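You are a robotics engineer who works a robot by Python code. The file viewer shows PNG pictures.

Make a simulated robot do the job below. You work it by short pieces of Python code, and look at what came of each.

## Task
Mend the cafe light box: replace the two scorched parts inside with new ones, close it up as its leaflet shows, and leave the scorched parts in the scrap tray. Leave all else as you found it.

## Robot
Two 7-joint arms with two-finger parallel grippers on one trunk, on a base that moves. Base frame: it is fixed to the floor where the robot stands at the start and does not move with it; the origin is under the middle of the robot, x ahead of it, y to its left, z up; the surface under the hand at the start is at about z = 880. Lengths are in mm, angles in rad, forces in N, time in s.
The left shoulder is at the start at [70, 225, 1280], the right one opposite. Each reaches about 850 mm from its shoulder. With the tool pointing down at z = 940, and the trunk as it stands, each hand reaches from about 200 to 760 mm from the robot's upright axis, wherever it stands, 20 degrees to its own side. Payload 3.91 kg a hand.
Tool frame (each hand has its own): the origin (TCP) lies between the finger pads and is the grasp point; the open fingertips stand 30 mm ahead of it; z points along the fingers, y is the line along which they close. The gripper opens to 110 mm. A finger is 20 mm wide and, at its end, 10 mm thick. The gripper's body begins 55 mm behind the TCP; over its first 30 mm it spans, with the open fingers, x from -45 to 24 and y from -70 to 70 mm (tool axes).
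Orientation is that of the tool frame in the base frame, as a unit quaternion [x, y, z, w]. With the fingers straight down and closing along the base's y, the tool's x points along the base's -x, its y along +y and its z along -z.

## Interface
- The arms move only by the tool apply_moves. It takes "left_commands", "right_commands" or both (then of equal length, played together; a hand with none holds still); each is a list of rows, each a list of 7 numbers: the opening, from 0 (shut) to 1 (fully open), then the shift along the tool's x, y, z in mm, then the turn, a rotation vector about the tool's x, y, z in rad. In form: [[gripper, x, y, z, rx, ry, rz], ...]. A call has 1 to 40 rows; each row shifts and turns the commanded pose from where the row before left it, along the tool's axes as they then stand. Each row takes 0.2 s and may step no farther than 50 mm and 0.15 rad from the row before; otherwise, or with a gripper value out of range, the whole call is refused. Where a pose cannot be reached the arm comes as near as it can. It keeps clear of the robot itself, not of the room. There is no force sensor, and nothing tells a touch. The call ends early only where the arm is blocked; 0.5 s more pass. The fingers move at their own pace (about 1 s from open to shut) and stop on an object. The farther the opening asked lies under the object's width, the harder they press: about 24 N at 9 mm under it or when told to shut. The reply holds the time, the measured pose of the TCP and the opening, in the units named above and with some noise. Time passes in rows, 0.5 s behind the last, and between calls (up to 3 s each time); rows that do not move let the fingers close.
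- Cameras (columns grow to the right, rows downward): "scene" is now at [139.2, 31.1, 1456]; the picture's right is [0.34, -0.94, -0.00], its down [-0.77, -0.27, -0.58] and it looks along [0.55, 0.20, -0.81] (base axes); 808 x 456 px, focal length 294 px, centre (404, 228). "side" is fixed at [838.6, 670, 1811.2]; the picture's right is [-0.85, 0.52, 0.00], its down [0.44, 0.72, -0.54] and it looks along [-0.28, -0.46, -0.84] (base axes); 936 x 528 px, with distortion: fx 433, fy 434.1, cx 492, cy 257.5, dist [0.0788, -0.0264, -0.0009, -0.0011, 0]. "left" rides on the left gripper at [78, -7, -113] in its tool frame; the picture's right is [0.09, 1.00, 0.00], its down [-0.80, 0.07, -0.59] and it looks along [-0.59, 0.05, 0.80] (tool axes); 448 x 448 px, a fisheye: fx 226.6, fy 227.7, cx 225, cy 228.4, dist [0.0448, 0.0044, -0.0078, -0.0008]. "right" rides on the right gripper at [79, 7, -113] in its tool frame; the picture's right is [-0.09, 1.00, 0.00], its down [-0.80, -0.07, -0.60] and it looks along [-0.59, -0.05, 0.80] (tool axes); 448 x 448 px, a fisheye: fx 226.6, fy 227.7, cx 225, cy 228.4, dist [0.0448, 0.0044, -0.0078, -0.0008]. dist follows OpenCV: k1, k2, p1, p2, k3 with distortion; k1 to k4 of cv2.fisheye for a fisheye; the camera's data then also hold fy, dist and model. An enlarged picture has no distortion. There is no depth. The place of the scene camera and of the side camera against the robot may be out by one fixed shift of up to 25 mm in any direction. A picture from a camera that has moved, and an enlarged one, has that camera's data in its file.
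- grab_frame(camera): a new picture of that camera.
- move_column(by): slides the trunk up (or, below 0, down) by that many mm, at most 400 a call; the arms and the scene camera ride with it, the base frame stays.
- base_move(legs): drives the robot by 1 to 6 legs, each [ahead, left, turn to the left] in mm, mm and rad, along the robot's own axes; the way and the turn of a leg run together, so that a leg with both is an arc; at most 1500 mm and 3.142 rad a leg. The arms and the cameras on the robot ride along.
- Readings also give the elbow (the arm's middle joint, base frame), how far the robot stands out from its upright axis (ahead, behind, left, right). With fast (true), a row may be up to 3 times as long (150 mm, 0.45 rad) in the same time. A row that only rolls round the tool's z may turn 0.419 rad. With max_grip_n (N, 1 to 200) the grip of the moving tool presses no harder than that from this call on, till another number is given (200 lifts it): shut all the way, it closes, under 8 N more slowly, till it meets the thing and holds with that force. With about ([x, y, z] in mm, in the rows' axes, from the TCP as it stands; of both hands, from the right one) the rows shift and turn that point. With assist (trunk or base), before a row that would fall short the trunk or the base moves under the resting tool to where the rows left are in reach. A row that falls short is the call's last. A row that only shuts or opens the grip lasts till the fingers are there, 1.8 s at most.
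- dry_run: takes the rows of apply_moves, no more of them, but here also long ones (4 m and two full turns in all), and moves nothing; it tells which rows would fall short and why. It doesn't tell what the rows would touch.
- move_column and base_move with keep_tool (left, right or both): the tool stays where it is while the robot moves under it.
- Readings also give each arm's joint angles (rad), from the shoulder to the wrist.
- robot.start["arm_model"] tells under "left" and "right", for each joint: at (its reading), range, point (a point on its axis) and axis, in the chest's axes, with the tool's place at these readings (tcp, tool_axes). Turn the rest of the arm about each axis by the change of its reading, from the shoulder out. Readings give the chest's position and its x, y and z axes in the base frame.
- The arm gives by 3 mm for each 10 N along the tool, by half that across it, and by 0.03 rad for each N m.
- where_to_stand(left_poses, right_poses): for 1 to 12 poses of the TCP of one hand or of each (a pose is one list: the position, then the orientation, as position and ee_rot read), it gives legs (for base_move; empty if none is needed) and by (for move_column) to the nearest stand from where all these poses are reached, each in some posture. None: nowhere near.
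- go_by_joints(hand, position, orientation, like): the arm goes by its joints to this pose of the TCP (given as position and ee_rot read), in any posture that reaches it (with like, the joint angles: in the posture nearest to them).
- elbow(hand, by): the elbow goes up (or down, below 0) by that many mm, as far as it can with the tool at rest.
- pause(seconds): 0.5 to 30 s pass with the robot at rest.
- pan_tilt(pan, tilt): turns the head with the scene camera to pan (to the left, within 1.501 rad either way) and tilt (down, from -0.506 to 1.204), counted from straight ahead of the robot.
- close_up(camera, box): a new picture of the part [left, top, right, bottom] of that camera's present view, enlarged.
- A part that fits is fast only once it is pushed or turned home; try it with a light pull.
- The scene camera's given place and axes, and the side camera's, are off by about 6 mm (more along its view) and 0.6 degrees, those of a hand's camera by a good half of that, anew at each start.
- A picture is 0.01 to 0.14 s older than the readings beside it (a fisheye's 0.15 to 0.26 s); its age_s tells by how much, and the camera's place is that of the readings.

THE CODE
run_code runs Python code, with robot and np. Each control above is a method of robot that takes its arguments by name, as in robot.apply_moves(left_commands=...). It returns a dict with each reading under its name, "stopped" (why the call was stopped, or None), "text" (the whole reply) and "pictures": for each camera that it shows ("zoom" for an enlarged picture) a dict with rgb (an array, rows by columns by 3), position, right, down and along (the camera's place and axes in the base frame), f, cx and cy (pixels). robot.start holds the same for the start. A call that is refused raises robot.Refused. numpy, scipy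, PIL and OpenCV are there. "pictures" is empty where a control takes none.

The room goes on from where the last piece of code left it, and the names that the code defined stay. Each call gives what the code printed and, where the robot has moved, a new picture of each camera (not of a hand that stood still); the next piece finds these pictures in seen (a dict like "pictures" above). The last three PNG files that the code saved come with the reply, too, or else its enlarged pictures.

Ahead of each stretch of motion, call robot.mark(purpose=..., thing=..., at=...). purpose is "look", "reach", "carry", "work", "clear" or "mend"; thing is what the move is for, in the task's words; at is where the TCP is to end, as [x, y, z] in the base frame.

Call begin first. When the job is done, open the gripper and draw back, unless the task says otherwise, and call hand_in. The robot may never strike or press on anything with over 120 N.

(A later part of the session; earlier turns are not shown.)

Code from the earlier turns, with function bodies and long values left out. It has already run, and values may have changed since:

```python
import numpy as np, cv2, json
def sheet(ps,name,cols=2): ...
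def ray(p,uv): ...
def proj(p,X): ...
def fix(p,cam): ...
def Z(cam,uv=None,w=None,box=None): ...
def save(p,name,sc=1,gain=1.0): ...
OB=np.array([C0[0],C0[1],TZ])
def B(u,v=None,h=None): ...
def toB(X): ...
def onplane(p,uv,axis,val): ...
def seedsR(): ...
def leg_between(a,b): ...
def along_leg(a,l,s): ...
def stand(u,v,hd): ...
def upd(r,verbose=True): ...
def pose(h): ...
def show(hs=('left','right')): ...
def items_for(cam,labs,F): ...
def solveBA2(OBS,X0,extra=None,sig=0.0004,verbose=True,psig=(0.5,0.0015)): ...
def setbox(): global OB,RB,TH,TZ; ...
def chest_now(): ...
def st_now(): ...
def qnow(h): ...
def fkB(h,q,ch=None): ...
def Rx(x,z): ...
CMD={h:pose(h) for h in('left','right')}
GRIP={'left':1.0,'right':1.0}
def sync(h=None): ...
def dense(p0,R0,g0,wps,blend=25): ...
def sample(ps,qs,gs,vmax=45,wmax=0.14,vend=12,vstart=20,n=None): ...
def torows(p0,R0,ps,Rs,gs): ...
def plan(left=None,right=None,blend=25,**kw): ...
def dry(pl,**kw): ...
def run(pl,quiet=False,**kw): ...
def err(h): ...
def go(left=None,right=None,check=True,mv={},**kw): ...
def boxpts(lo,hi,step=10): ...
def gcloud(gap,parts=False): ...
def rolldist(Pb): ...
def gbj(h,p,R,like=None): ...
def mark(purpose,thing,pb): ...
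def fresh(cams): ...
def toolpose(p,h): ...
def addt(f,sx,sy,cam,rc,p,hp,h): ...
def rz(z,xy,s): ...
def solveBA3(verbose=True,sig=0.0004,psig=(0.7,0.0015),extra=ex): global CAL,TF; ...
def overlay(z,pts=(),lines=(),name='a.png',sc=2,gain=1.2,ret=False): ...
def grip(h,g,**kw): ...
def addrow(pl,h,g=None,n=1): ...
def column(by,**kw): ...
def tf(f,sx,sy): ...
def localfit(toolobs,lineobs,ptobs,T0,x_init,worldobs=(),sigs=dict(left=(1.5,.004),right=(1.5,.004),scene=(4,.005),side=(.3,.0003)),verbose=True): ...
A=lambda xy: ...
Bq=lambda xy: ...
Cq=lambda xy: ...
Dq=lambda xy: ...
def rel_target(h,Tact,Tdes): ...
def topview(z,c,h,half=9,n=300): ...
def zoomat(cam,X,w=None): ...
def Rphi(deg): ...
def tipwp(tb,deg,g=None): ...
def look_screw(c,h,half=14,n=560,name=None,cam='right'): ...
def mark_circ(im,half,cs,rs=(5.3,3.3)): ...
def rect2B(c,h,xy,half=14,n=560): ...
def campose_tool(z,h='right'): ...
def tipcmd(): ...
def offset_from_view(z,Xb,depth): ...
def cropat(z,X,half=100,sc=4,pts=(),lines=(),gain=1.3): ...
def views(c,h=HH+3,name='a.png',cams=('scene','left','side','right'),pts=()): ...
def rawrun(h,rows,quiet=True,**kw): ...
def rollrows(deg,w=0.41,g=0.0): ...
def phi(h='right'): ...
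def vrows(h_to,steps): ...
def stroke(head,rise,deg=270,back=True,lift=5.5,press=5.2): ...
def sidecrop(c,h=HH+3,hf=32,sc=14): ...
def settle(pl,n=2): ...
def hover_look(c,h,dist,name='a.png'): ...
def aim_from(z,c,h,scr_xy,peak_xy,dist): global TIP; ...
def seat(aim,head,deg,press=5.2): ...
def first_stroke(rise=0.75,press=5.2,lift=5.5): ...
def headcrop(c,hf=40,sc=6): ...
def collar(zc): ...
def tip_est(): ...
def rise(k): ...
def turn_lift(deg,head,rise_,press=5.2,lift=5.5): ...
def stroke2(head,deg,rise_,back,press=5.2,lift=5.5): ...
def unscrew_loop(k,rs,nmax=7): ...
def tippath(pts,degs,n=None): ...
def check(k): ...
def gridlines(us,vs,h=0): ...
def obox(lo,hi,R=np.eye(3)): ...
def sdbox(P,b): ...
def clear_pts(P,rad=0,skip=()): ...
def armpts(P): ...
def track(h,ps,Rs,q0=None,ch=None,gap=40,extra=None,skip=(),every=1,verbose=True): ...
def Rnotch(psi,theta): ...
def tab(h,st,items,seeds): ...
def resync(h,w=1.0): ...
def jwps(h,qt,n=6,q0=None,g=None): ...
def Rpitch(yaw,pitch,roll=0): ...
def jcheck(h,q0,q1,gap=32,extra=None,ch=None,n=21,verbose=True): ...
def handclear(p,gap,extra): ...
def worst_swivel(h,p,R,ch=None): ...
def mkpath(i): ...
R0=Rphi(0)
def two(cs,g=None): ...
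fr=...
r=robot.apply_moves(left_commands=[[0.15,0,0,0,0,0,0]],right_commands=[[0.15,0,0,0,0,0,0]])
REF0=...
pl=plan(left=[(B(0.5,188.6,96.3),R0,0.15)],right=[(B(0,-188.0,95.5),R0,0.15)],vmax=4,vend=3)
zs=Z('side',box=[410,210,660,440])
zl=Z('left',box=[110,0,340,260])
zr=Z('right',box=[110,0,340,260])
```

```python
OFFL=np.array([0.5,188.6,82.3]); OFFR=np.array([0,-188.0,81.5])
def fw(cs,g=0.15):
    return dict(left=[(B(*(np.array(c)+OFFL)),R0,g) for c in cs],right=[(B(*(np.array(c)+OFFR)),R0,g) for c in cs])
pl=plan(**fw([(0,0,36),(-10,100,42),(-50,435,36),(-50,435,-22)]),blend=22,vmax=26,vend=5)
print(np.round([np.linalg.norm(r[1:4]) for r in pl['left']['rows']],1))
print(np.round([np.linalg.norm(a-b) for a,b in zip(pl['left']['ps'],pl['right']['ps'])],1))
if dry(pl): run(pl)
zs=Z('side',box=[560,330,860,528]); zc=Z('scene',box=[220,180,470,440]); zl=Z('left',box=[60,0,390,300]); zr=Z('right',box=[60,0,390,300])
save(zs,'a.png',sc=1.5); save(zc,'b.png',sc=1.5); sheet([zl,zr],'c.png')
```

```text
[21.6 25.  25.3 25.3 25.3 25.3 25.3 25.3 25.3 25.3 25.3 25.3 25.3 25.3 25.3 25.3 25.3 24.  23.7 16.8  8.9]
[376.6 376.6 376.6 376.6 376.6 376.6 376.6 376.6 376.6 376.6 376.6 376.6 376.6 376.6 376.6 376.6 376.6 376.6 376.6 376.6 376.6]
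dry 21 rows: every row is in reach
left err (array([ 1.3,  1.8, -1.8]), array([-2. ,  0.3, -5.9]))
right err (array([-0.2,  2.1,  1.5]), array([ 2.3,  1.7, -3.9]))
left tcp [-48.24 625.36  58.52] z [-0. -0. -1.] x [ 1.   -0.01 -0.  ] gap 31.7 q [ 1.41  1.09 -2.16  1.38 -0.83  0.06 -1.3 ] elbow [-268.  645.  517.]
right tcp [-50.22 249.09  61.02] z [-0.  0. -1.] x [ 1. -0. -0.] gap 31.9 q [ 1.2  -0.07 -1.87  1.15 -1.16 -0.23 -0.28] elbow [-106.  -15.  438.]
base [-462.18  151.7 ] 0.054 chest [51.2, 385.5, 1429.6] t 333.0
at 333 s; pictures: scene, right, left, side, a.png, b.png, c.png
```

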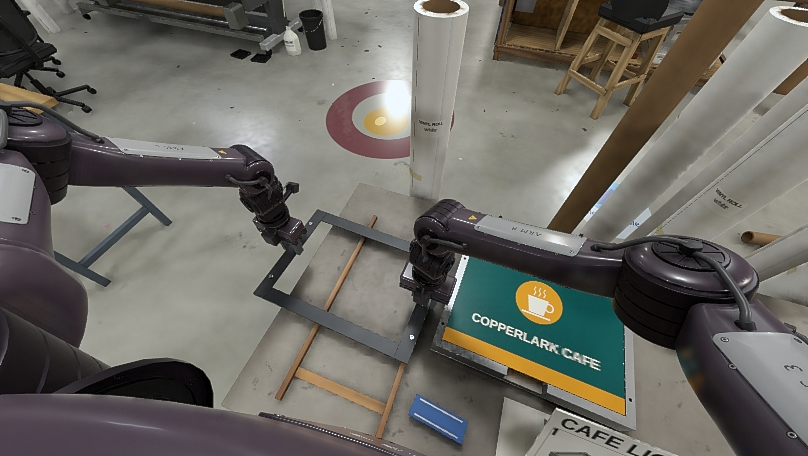

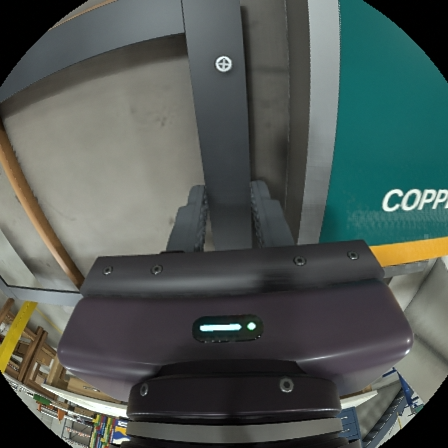

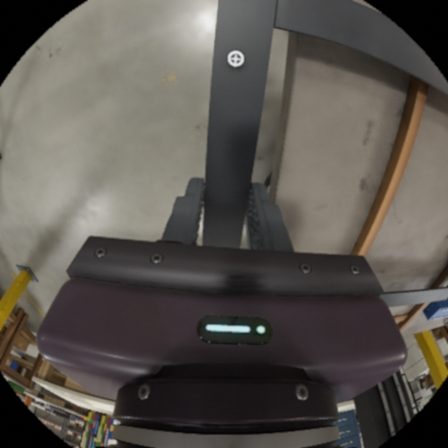

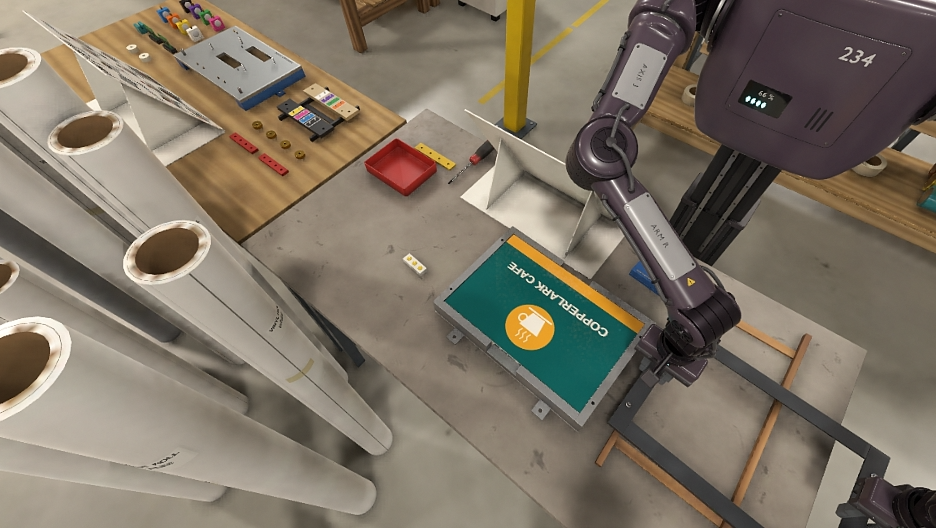

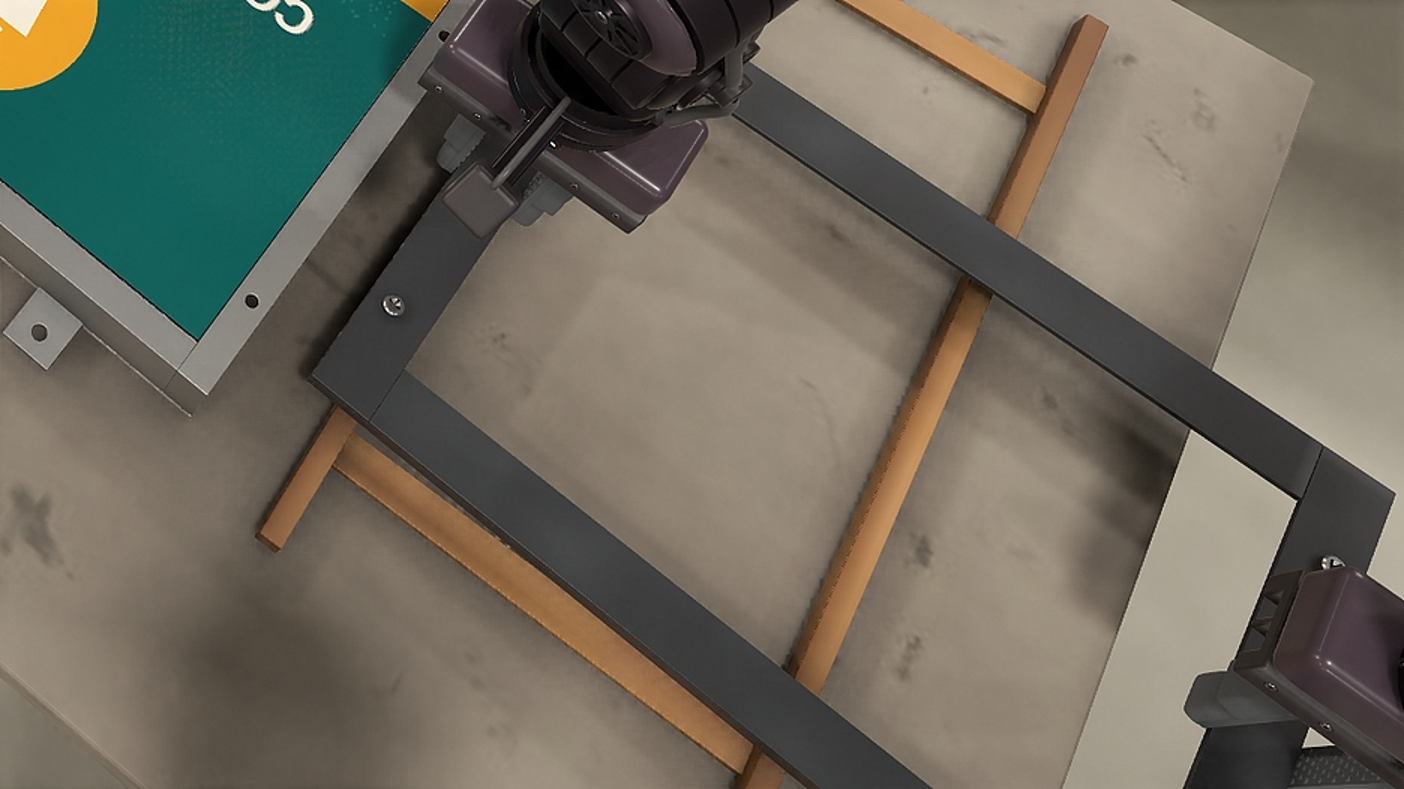

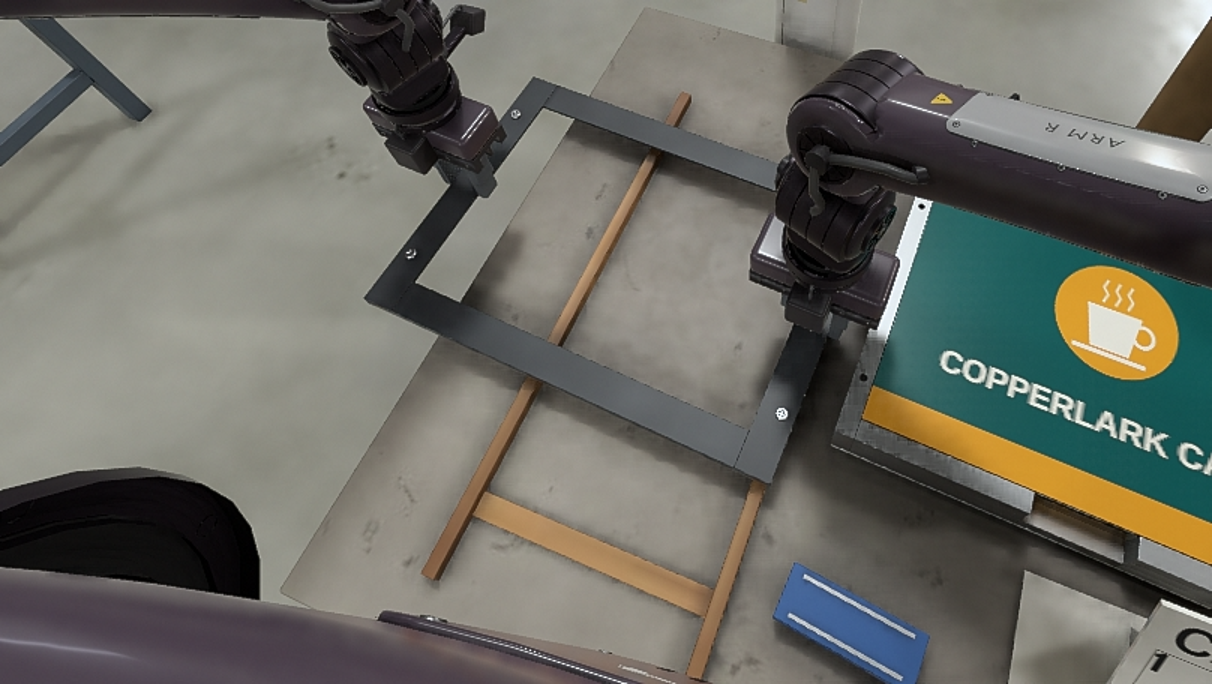

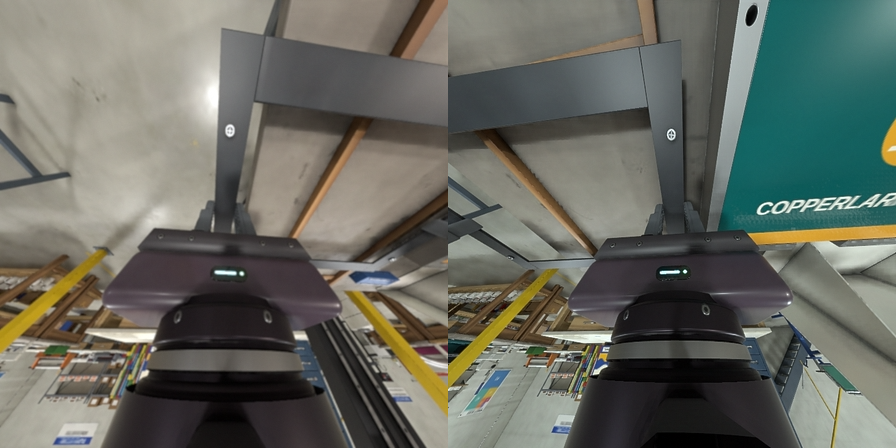

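```python
C=np.array([-49.5,437,0]); ht=32
zs=[]
for cam,X in [('right',(-90.3,192,ht)),('right',(90.3,192,ht)),('left',(-90.3,-192,ht)),('left',(90.3,-192,ht))]:
    X=B(*(C+X)); p=fix(robot.grab_frame(camera=cam)['pictures'][cam],cam); print(cam,proj(p,X))
    try: zs.append(zoomat(cam,X,60))
    except Exception as e: print(e)
sheet(zs,'a.png')
```

```text
right [[ -5.64 275.92]]
right [[-64.37 176.22]]
left [[460.96 278.12]]
left [[519.72 177.7 ]]
at 333 s; pictures: a.png
```

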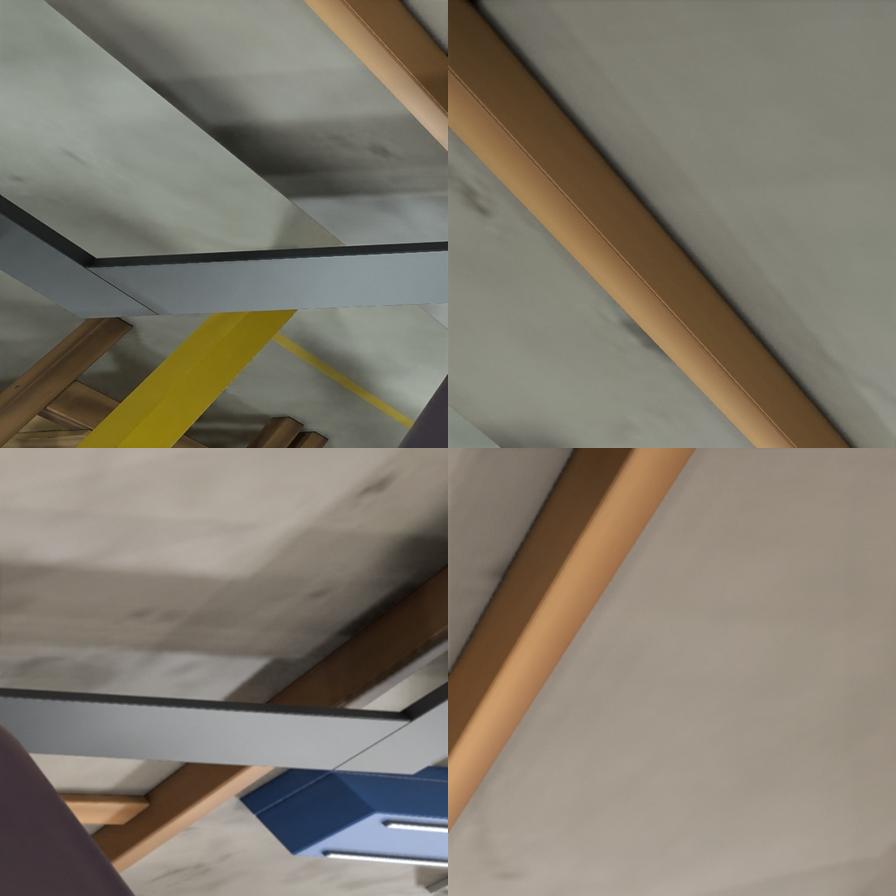

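```python
pl=plan(left=[(B(-49.5,623.6,54.8),R0,0.15)],right=[(B(-50,247,50.6),R0,0.15)],vmax=4,vend=2)
settle(pl,1); run(pl)
zs=Z('side',box=[590,370,690,470]); zc=Z('scene',box=[240,250,440,380]); zl=Z('left',box=[110,0,340,260]); zr=Z('right',box=[110,0,340,260])
save(zs,'a.png',sc=1.5); save(zc,'b.png',sc=2); sheet([zl,zr],'c.png')
```

```text
left err (array([0.9, 3.7, 0. ]), array([ 1.7, -2.3, -5.9]))
right err (array([1.3, 3.5, 2.7]), array([ 8.5,  2.7, -1.7]))
left tcp [-48.59 627.25  54.82] z [ 0.  0. -1.] x [ 1.   -0.01  0.  ] gap 31.7 q [ 1.4   1.08 -2.16  1.36 -0.82  0.06 -1.3 ] elbow [-265.  644.  517.]
right tcp [-48.72 250.51  53.32] z [-0.    0.01 -1.  ] x [ 1. -0. -0.] gap 31.9 q [ 1.19 -0.08 -1.88  1.12 -1.15 -0.23 -0.3 ] elbow [-109.   -9.  434.]
base [-462.18  151.7 ] 0.054 chest [51.1, 385.0, 1429.7] t 333.9
at 334 s; pictures: scene, right, left, side, a.png, b.png, c.png
```

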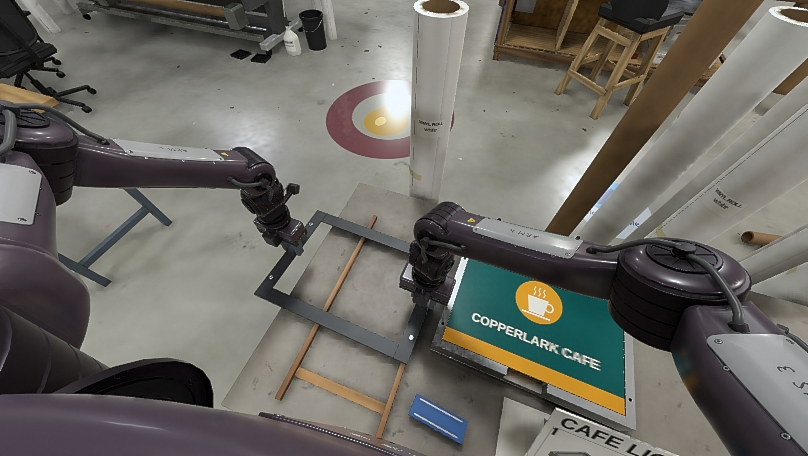

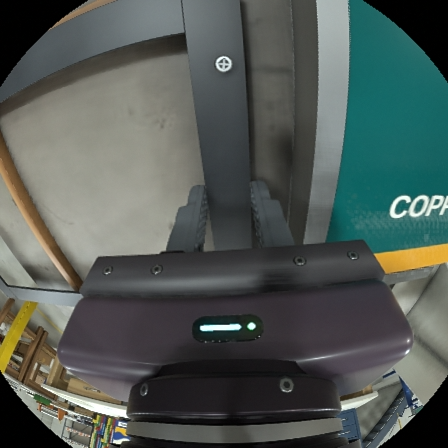

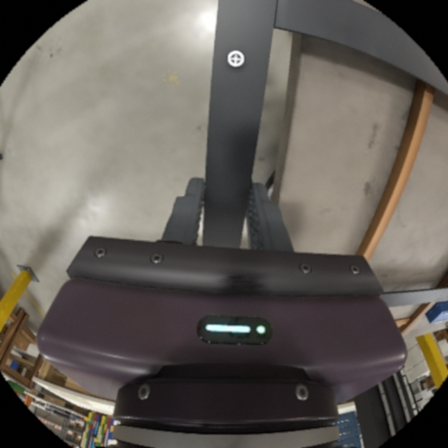

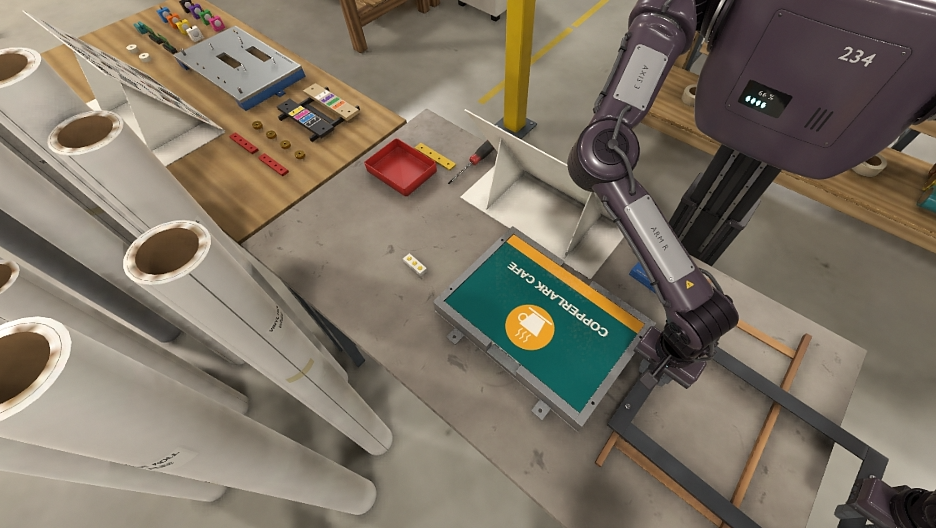

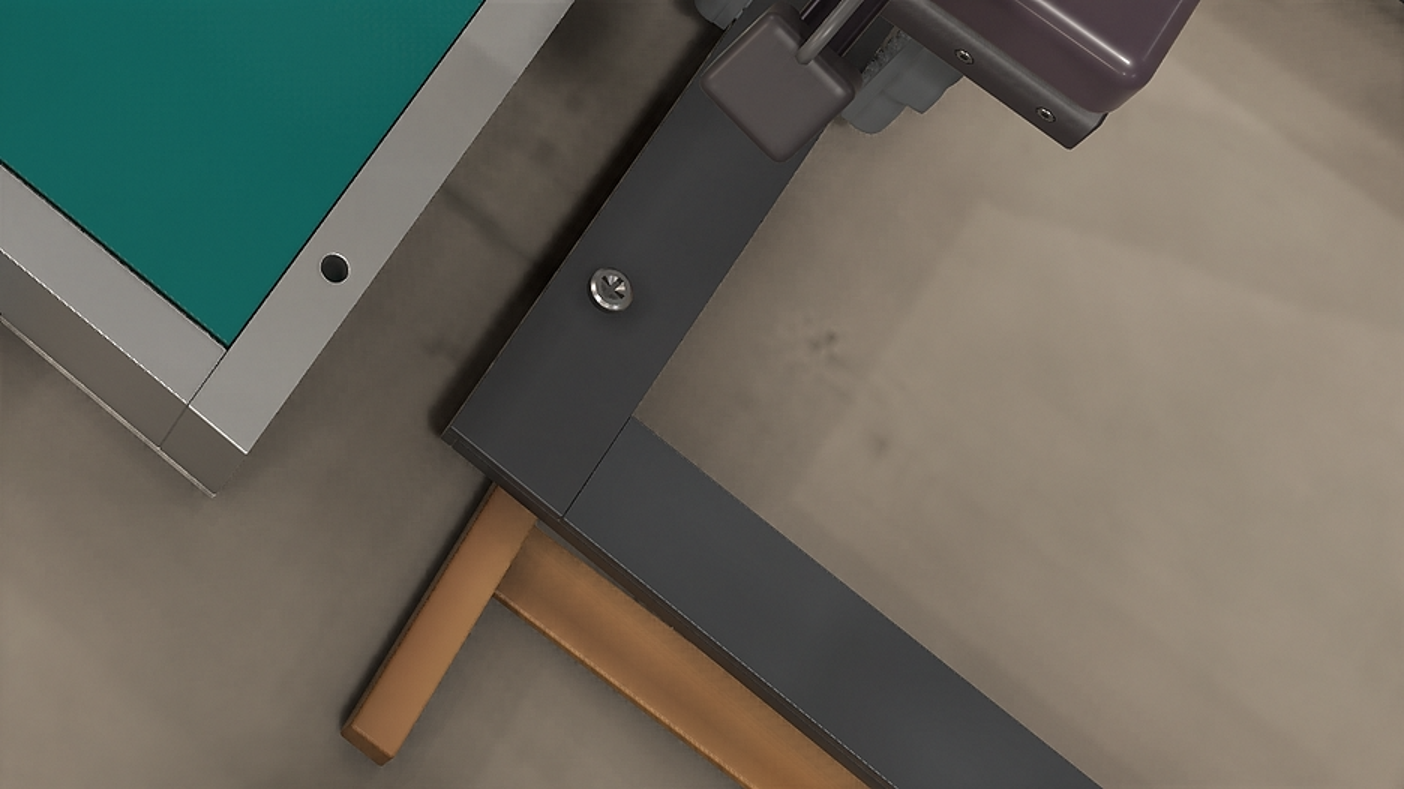

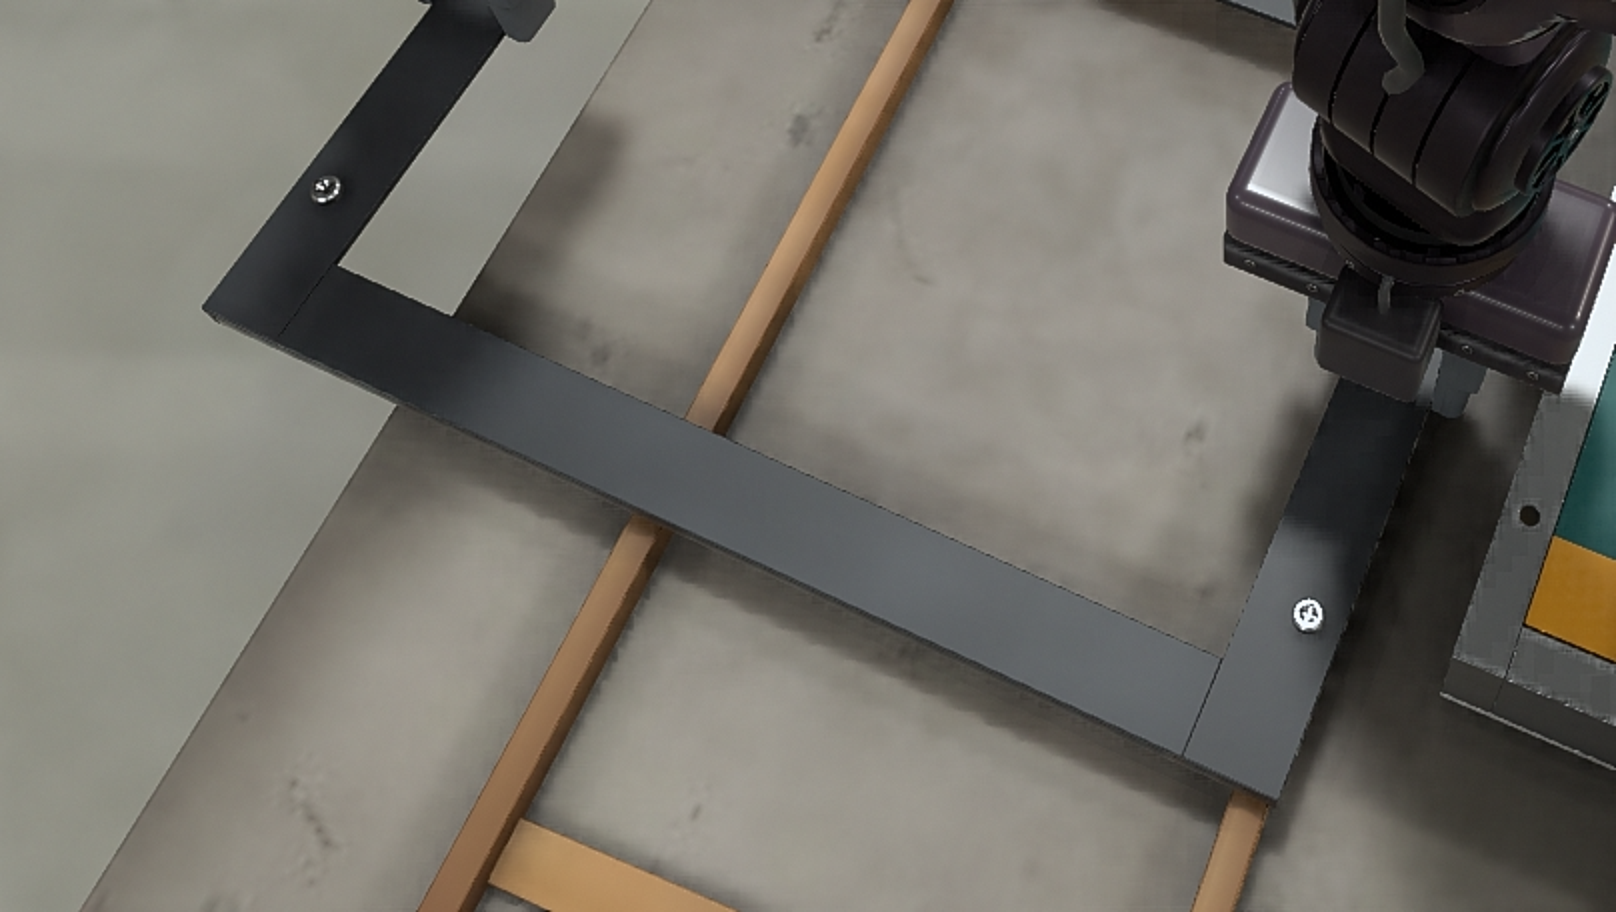

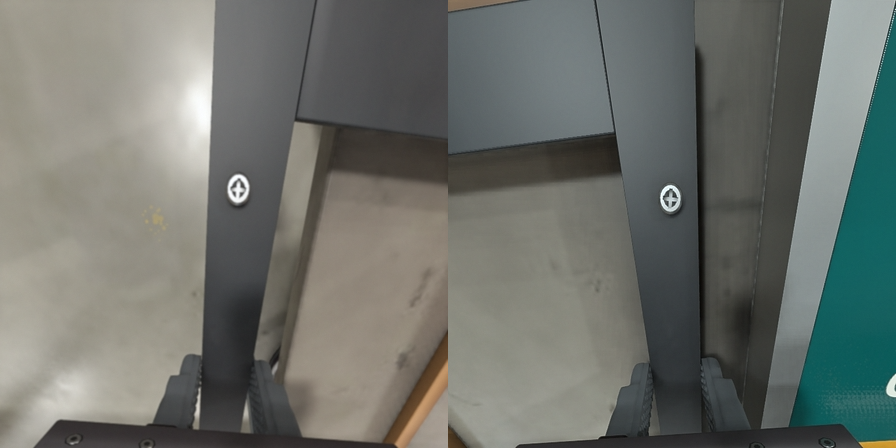

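```python
FRAME_SET={h:(CMD[h][0].copy(),CMD[h][1].copy()) for h in ('left','right')}; FRAME_SET_READ={h:pose(h) for h in ('left','right')}
zc=zoomat('scene',B(-130,0,40),90); zs=zoomat('side',B(130,0,40),90); zs2=zoomat('side',B(-130,0,45),90)
nl=lambda s:[[B(s*139.5,60,52.5),B(s*139.5,40,52.5),B(s*139.5,40,23.5),B(s*139.5,-40,23.5),B(s*139.5,-40,52.5),B(s*139.5,-60,52.5)],[B(s*122,60,52.5),B(s*122,-60,52.5)],[B(s*122,40,46.5),B(s*122,-40,46.5)],[B(s*139.5,60,0),B(s*139.5,-60,0)]]
overlay(zc,lines=nl(-1),name='a.png',sc=2,gain=1.5); overlay(zs,lines=nl(1),name='b.png',sc=2,gain=1.3); overlay(zs2,lines=nl(-1),name='c.png',sc=2)
```

```text
at 334 s; pictures: a.png, b.png, c.png
```

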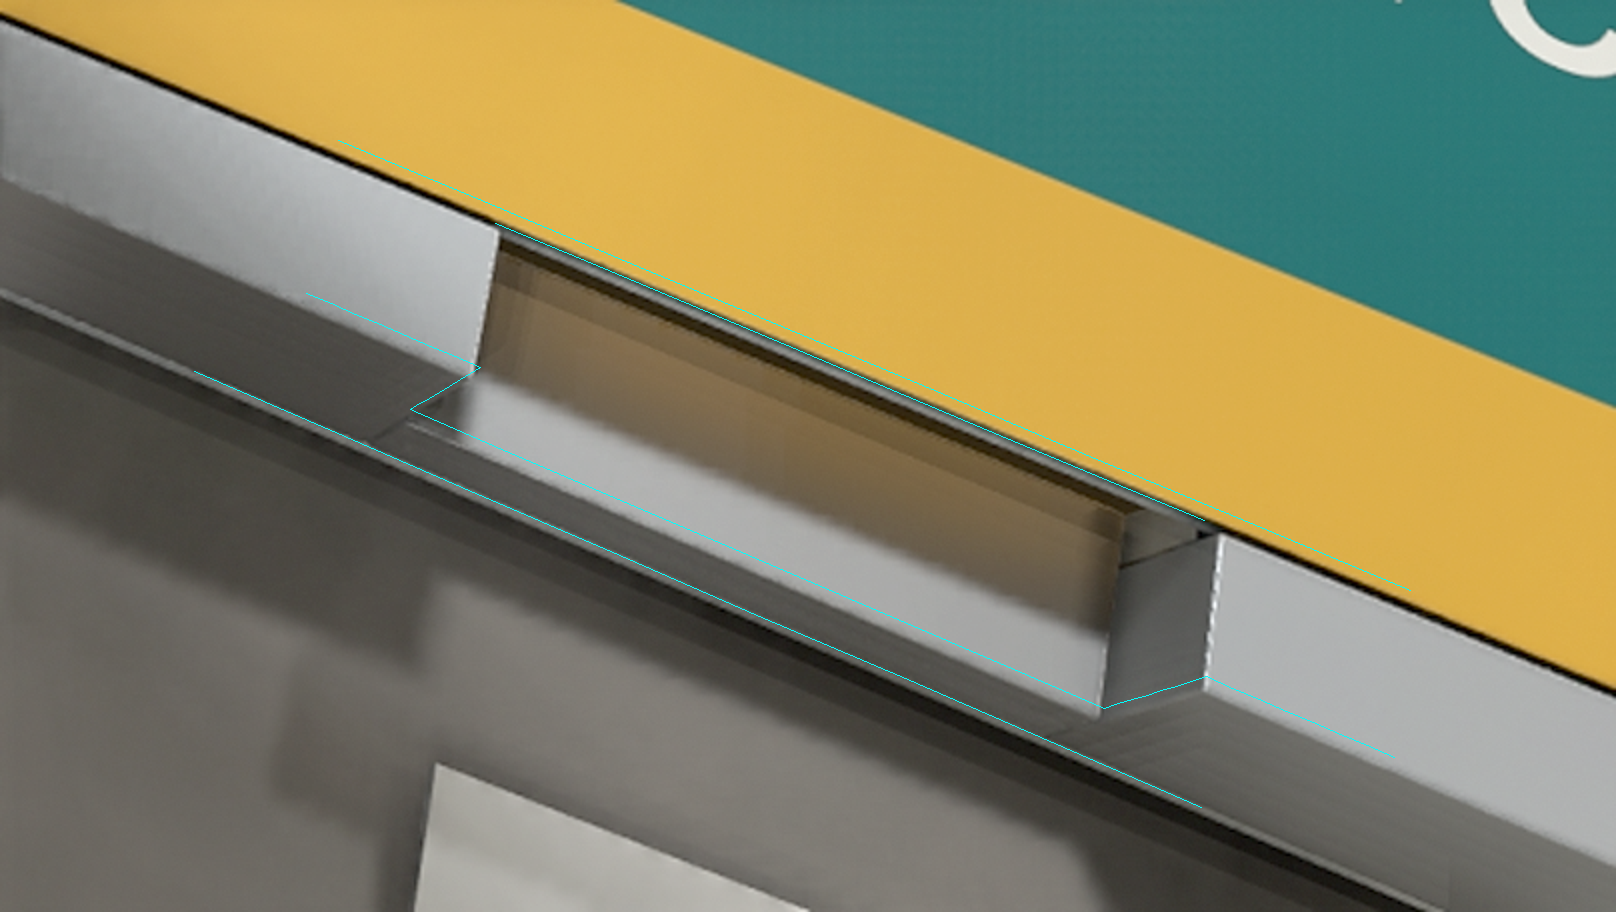

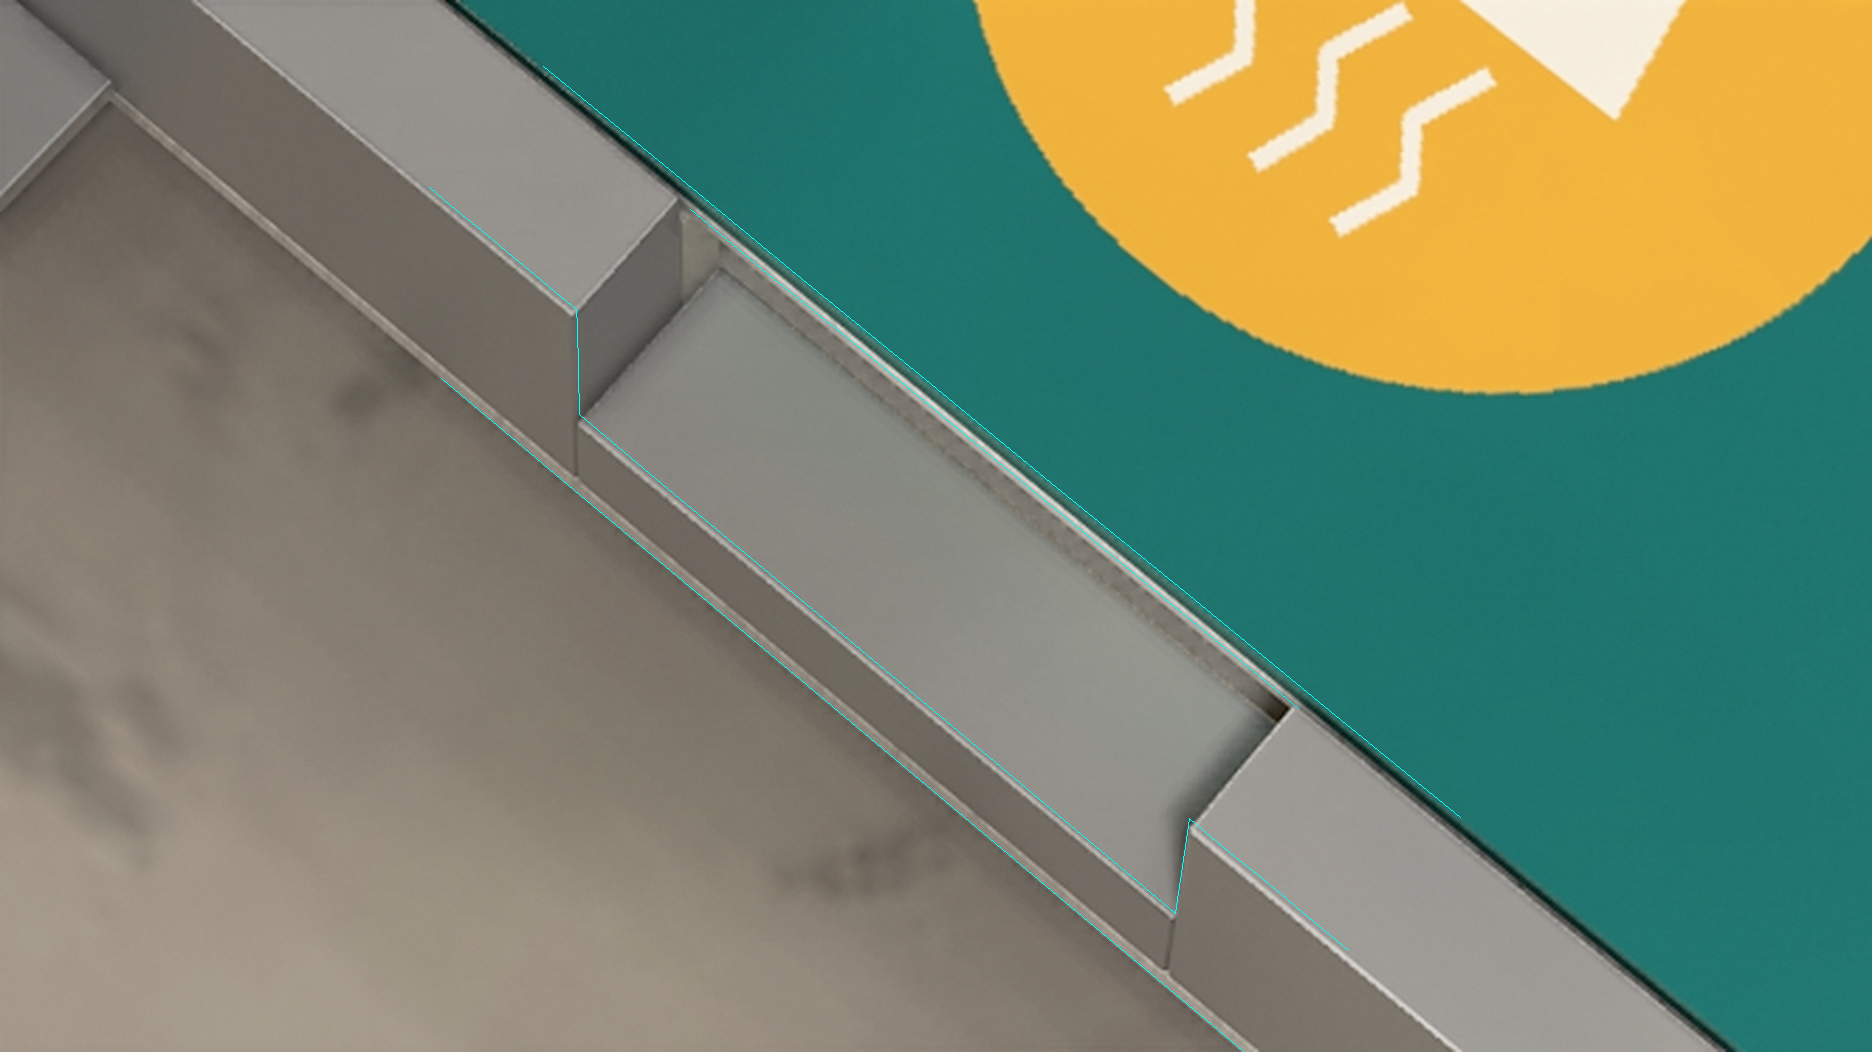

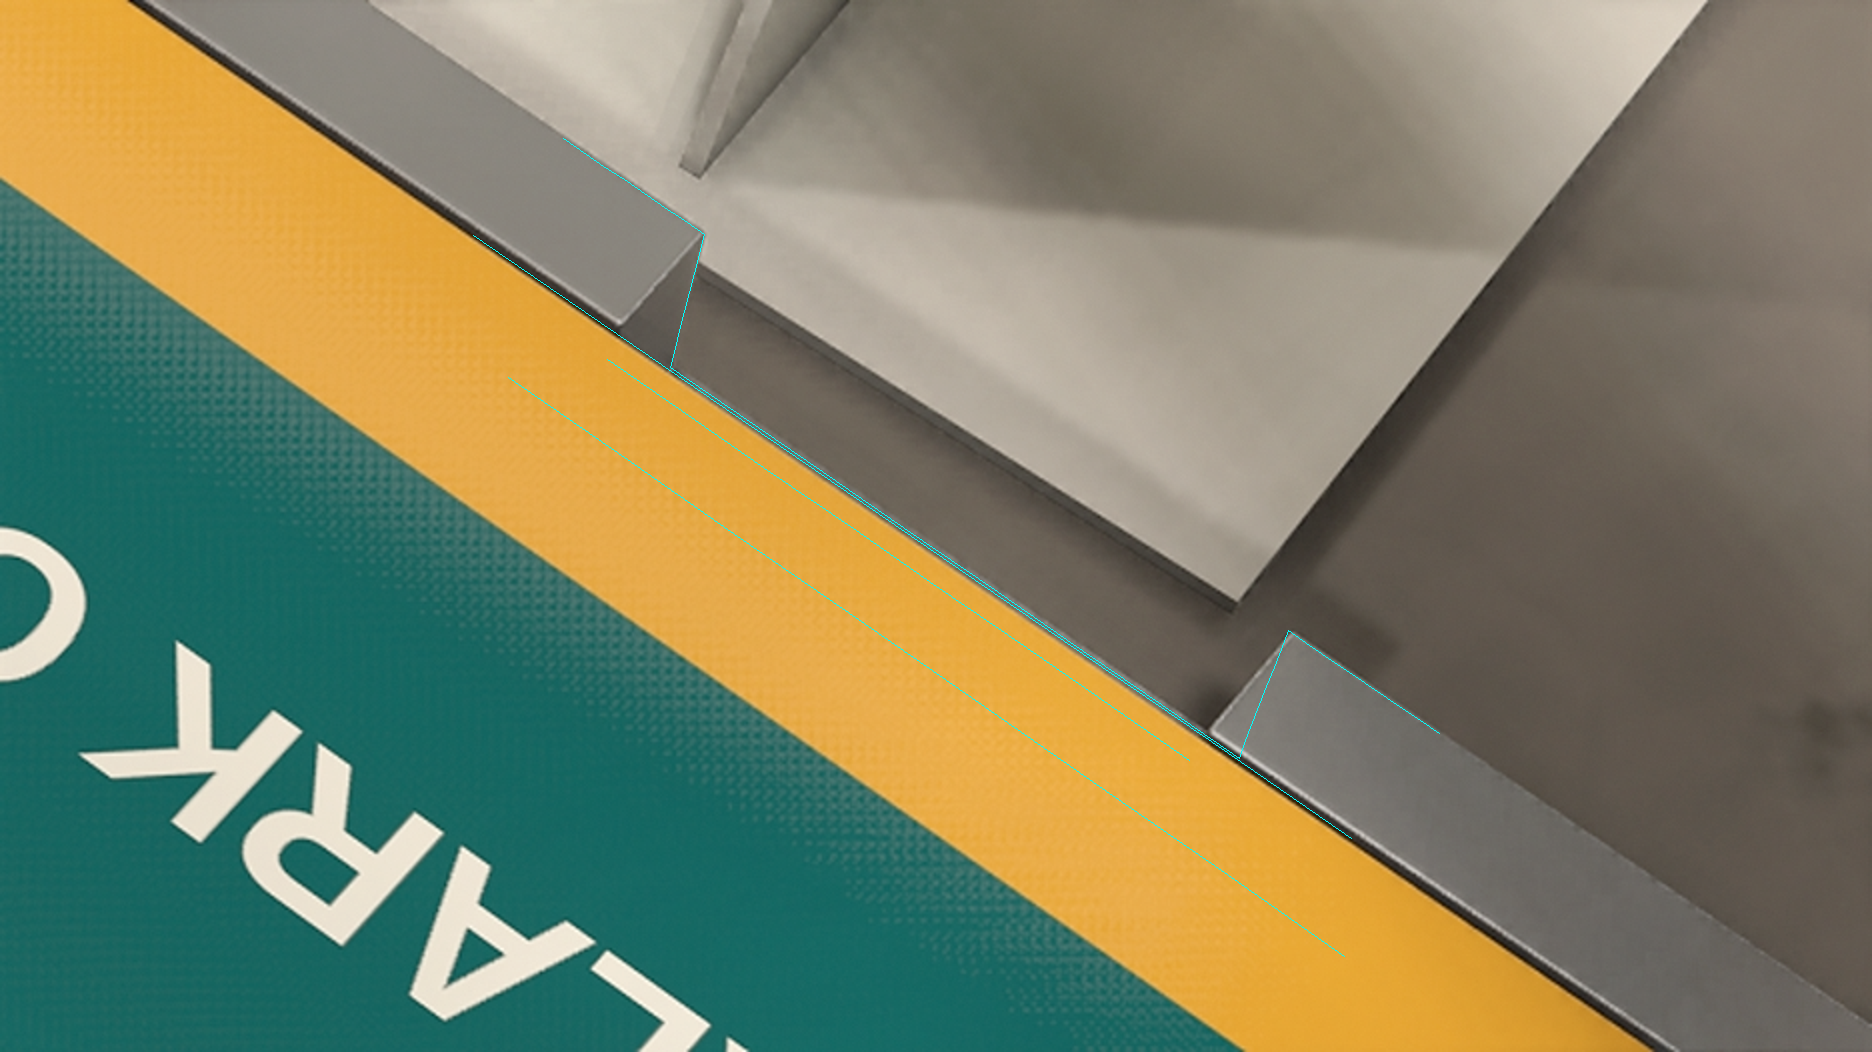

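```python
def opb(z,xy,h,sc=2):
    o,d=ray(z,np.array(xy,float)/sc) if False else (None,None)
    return None
import types
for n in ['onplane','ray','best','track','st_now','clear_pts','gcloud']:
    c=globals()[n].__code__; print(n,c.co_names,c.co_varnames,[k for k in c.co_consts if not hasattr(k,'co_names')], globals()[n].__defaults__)
def ob(z,xy,h,sc=2):
    return toB(onplane(z,np.array(xy,float)/sc,2,OB[2]+h))
for nm,z,xy,h in [('far wall outer R',zs_ if False else None,None,None)][:0]: pass
zsf=zoomat('side',B(130,0,40),90)
for nm,xy,h in [('outer top R',(574,313),52.5),('inner top R',(680,199),52.5),('outer top L',(1191,829),52.5),('inner top L',(1295,706),52.5),('floor outer R',(581,422),22.5),('floor inner R',(722,268),22.5),('floor outer L',(1175,916),22.5)]:
    print(nm,ob(zsf,xy,h))
for nm,xy,h in [('outer top L',(474,374),52.5),('inner top L',(498,233),52.5),('outer top R',(1205,692),52.5),('inner top R',(1221,534),52.5),('floor outer R',(1098,717),22.5),('floor outer L',(408,423),22.5)]:
    print('scene',nm,ob(zc,xy,h))
print(toB(zc['position']),toB(zsf['position']))
```

```text
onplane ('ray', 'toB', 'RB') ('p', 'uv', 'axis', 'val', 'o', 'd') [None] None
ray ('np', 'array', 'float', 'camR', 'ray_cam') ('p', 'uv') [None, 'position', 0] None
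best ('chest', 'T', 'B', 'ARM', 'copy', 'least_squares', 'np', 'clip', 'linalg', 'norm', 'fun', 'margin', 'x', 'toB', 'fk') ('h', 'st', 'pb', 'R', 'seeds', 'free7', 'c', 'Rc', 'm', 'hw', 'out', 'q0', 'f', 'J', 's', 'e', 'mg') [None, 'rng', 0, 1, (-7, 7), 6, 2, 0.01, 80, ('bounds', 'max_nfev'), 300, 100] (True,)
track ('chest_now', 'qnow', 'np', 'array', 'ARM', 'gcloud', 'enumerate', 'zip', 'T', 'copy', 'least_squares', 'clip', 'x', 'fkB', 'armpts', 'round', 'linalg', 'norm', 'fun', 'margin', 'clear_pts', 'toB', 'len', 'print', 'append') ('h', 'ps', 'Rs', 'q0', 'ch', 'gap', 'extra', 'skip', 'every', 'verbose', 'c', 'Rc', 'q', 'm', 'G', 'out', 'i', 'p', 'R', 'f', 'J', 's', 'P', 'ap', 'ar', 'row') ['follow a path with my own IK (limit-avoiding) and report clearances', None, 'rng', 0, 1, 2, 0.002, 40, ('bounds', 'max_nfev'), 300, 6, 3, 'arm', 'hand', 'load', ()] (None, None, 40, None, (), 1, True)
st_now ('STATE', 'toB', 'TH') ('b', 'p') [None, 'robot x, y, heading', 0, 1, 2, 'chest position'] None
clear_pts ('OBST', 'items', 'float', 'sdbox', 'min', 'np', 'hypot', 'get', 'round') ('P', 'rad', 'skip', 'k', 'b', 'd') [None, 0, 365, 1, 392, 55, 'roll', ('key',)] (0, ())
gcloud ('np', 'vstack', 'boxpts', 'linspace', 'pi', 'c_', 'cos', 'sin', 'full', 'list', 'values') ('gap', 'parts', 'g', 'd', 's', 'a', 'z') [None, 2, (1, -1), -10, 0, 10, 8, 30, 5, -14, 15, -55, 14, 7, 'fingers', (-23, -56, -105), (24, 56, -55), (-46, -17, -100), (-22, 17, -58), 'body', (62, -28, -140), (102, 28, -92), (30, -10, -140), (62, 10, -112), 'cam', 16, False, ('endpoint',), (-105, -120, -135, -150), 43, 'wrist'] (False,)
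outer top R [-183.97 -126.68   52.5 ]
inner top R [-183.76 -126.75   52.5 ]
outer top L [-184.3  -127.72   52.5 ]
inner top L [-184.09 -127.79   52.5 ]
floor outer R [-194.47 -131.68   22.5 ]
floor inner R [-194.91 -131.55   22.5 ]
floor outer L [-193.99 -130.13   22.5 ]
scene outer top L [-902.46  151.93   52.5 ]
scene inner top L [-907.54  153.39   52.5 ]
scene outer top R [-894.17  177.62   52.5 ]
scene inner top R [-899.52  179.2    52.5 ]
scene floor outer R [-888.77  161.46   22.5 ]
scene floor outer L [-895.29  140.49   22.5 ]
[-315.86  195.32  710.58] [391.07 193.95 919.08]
at 334 s; pictures: 841_zoom.png
```

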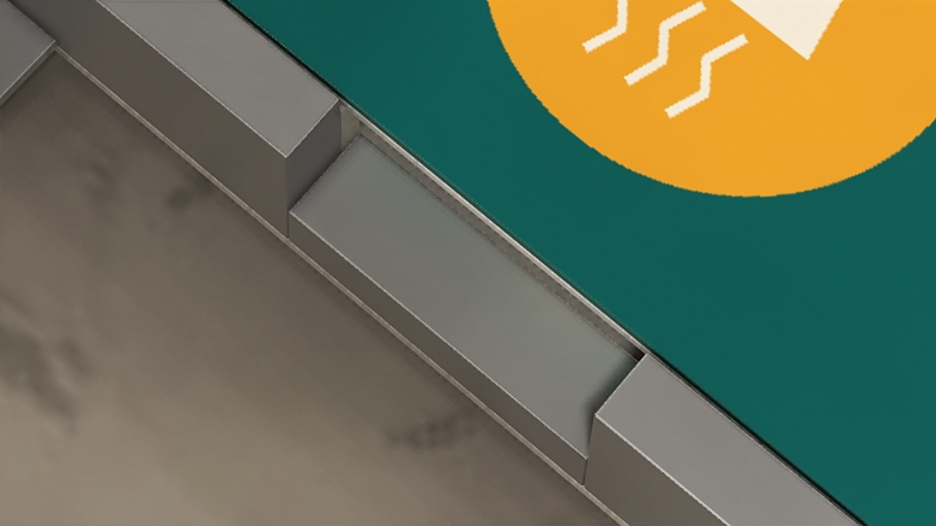

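```python
def ob(z,xy,h,sc=2): return onplane(z,np.array(xy,float)/sc,2,h)
for nm,xy,h in [('outer top R',(574,313),52.5),('inner top R',(680,199),52.5),('outer top L',(1191,829),52.5),('inner top L',(1295,706),52.5),('floor outer R',(581,422),22.5),('floor inner R',(722,268),22.5),('floor outer L',(1175,916),22.5)]:
    print(nm,ob(zsf,xy,h))
for nm,xy,h in [('outer top L',(474,374),52.5),('inner top L',(498,233),52.5),('outer top R',(1205,692),52.5),('inner top R',(1221,534),52.5),('floor outer R',(1098,717),22.5),('floor outer L',(408,423),22.5)]:
    print('scene',nm,ob(zc,xy,h))
# heights on the notch's side face
for nm,xy in [('top',(574,313)),('floor',(581,422)),('foot',(576,480))]: print(nm,onplane(zsf,np.array(xy)/2,1,-40))
z1=zoomat('side',B(122,-35,48),40); z2=zoomat('side',B(124,184,52),50); z3=zoomat('side',B(124,-184,52),50)
save(z1,'a.png',sc=2,gain=1.4); sheet([z2,z3],'b.png')
z4=Z('right',box=[290,0,448,300]); save(z4,'c.png',sc=2)
```

```text
outer top R [139.93 -39.93  52.5 ]
inner top R [123.67 -39.88  52.5 ]
outer top L [140.21  40.86  52.5 ]
inner top L [123.89  40.76  52.5 ]
floor outer R [139.71 -39.58  22.5 ]
floor inner R [117.32 -39.6   22.5 ]
floor outer L [139.51  40.01  22.5 ]
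scene outer top L [-140.5    40.54   52.5 ]
scene inner top L [-124.72   40.91   52.5 ]
scene outer top R [-141.09  -40.13   52.5 ]
scene inner top R [-124.4   -39.85   52.5 ]
scene floor outer R [-140.47  -39.82   22.5 ]
scene floor outer L [-140.77   39.64   22.5 ]
top [139.85 -40.    52.23]
floor [139.26 -40.    20.88]
foot [140.28 -40.     6.17]
at 334 s; pictures: a.png, b.png, c.png
```

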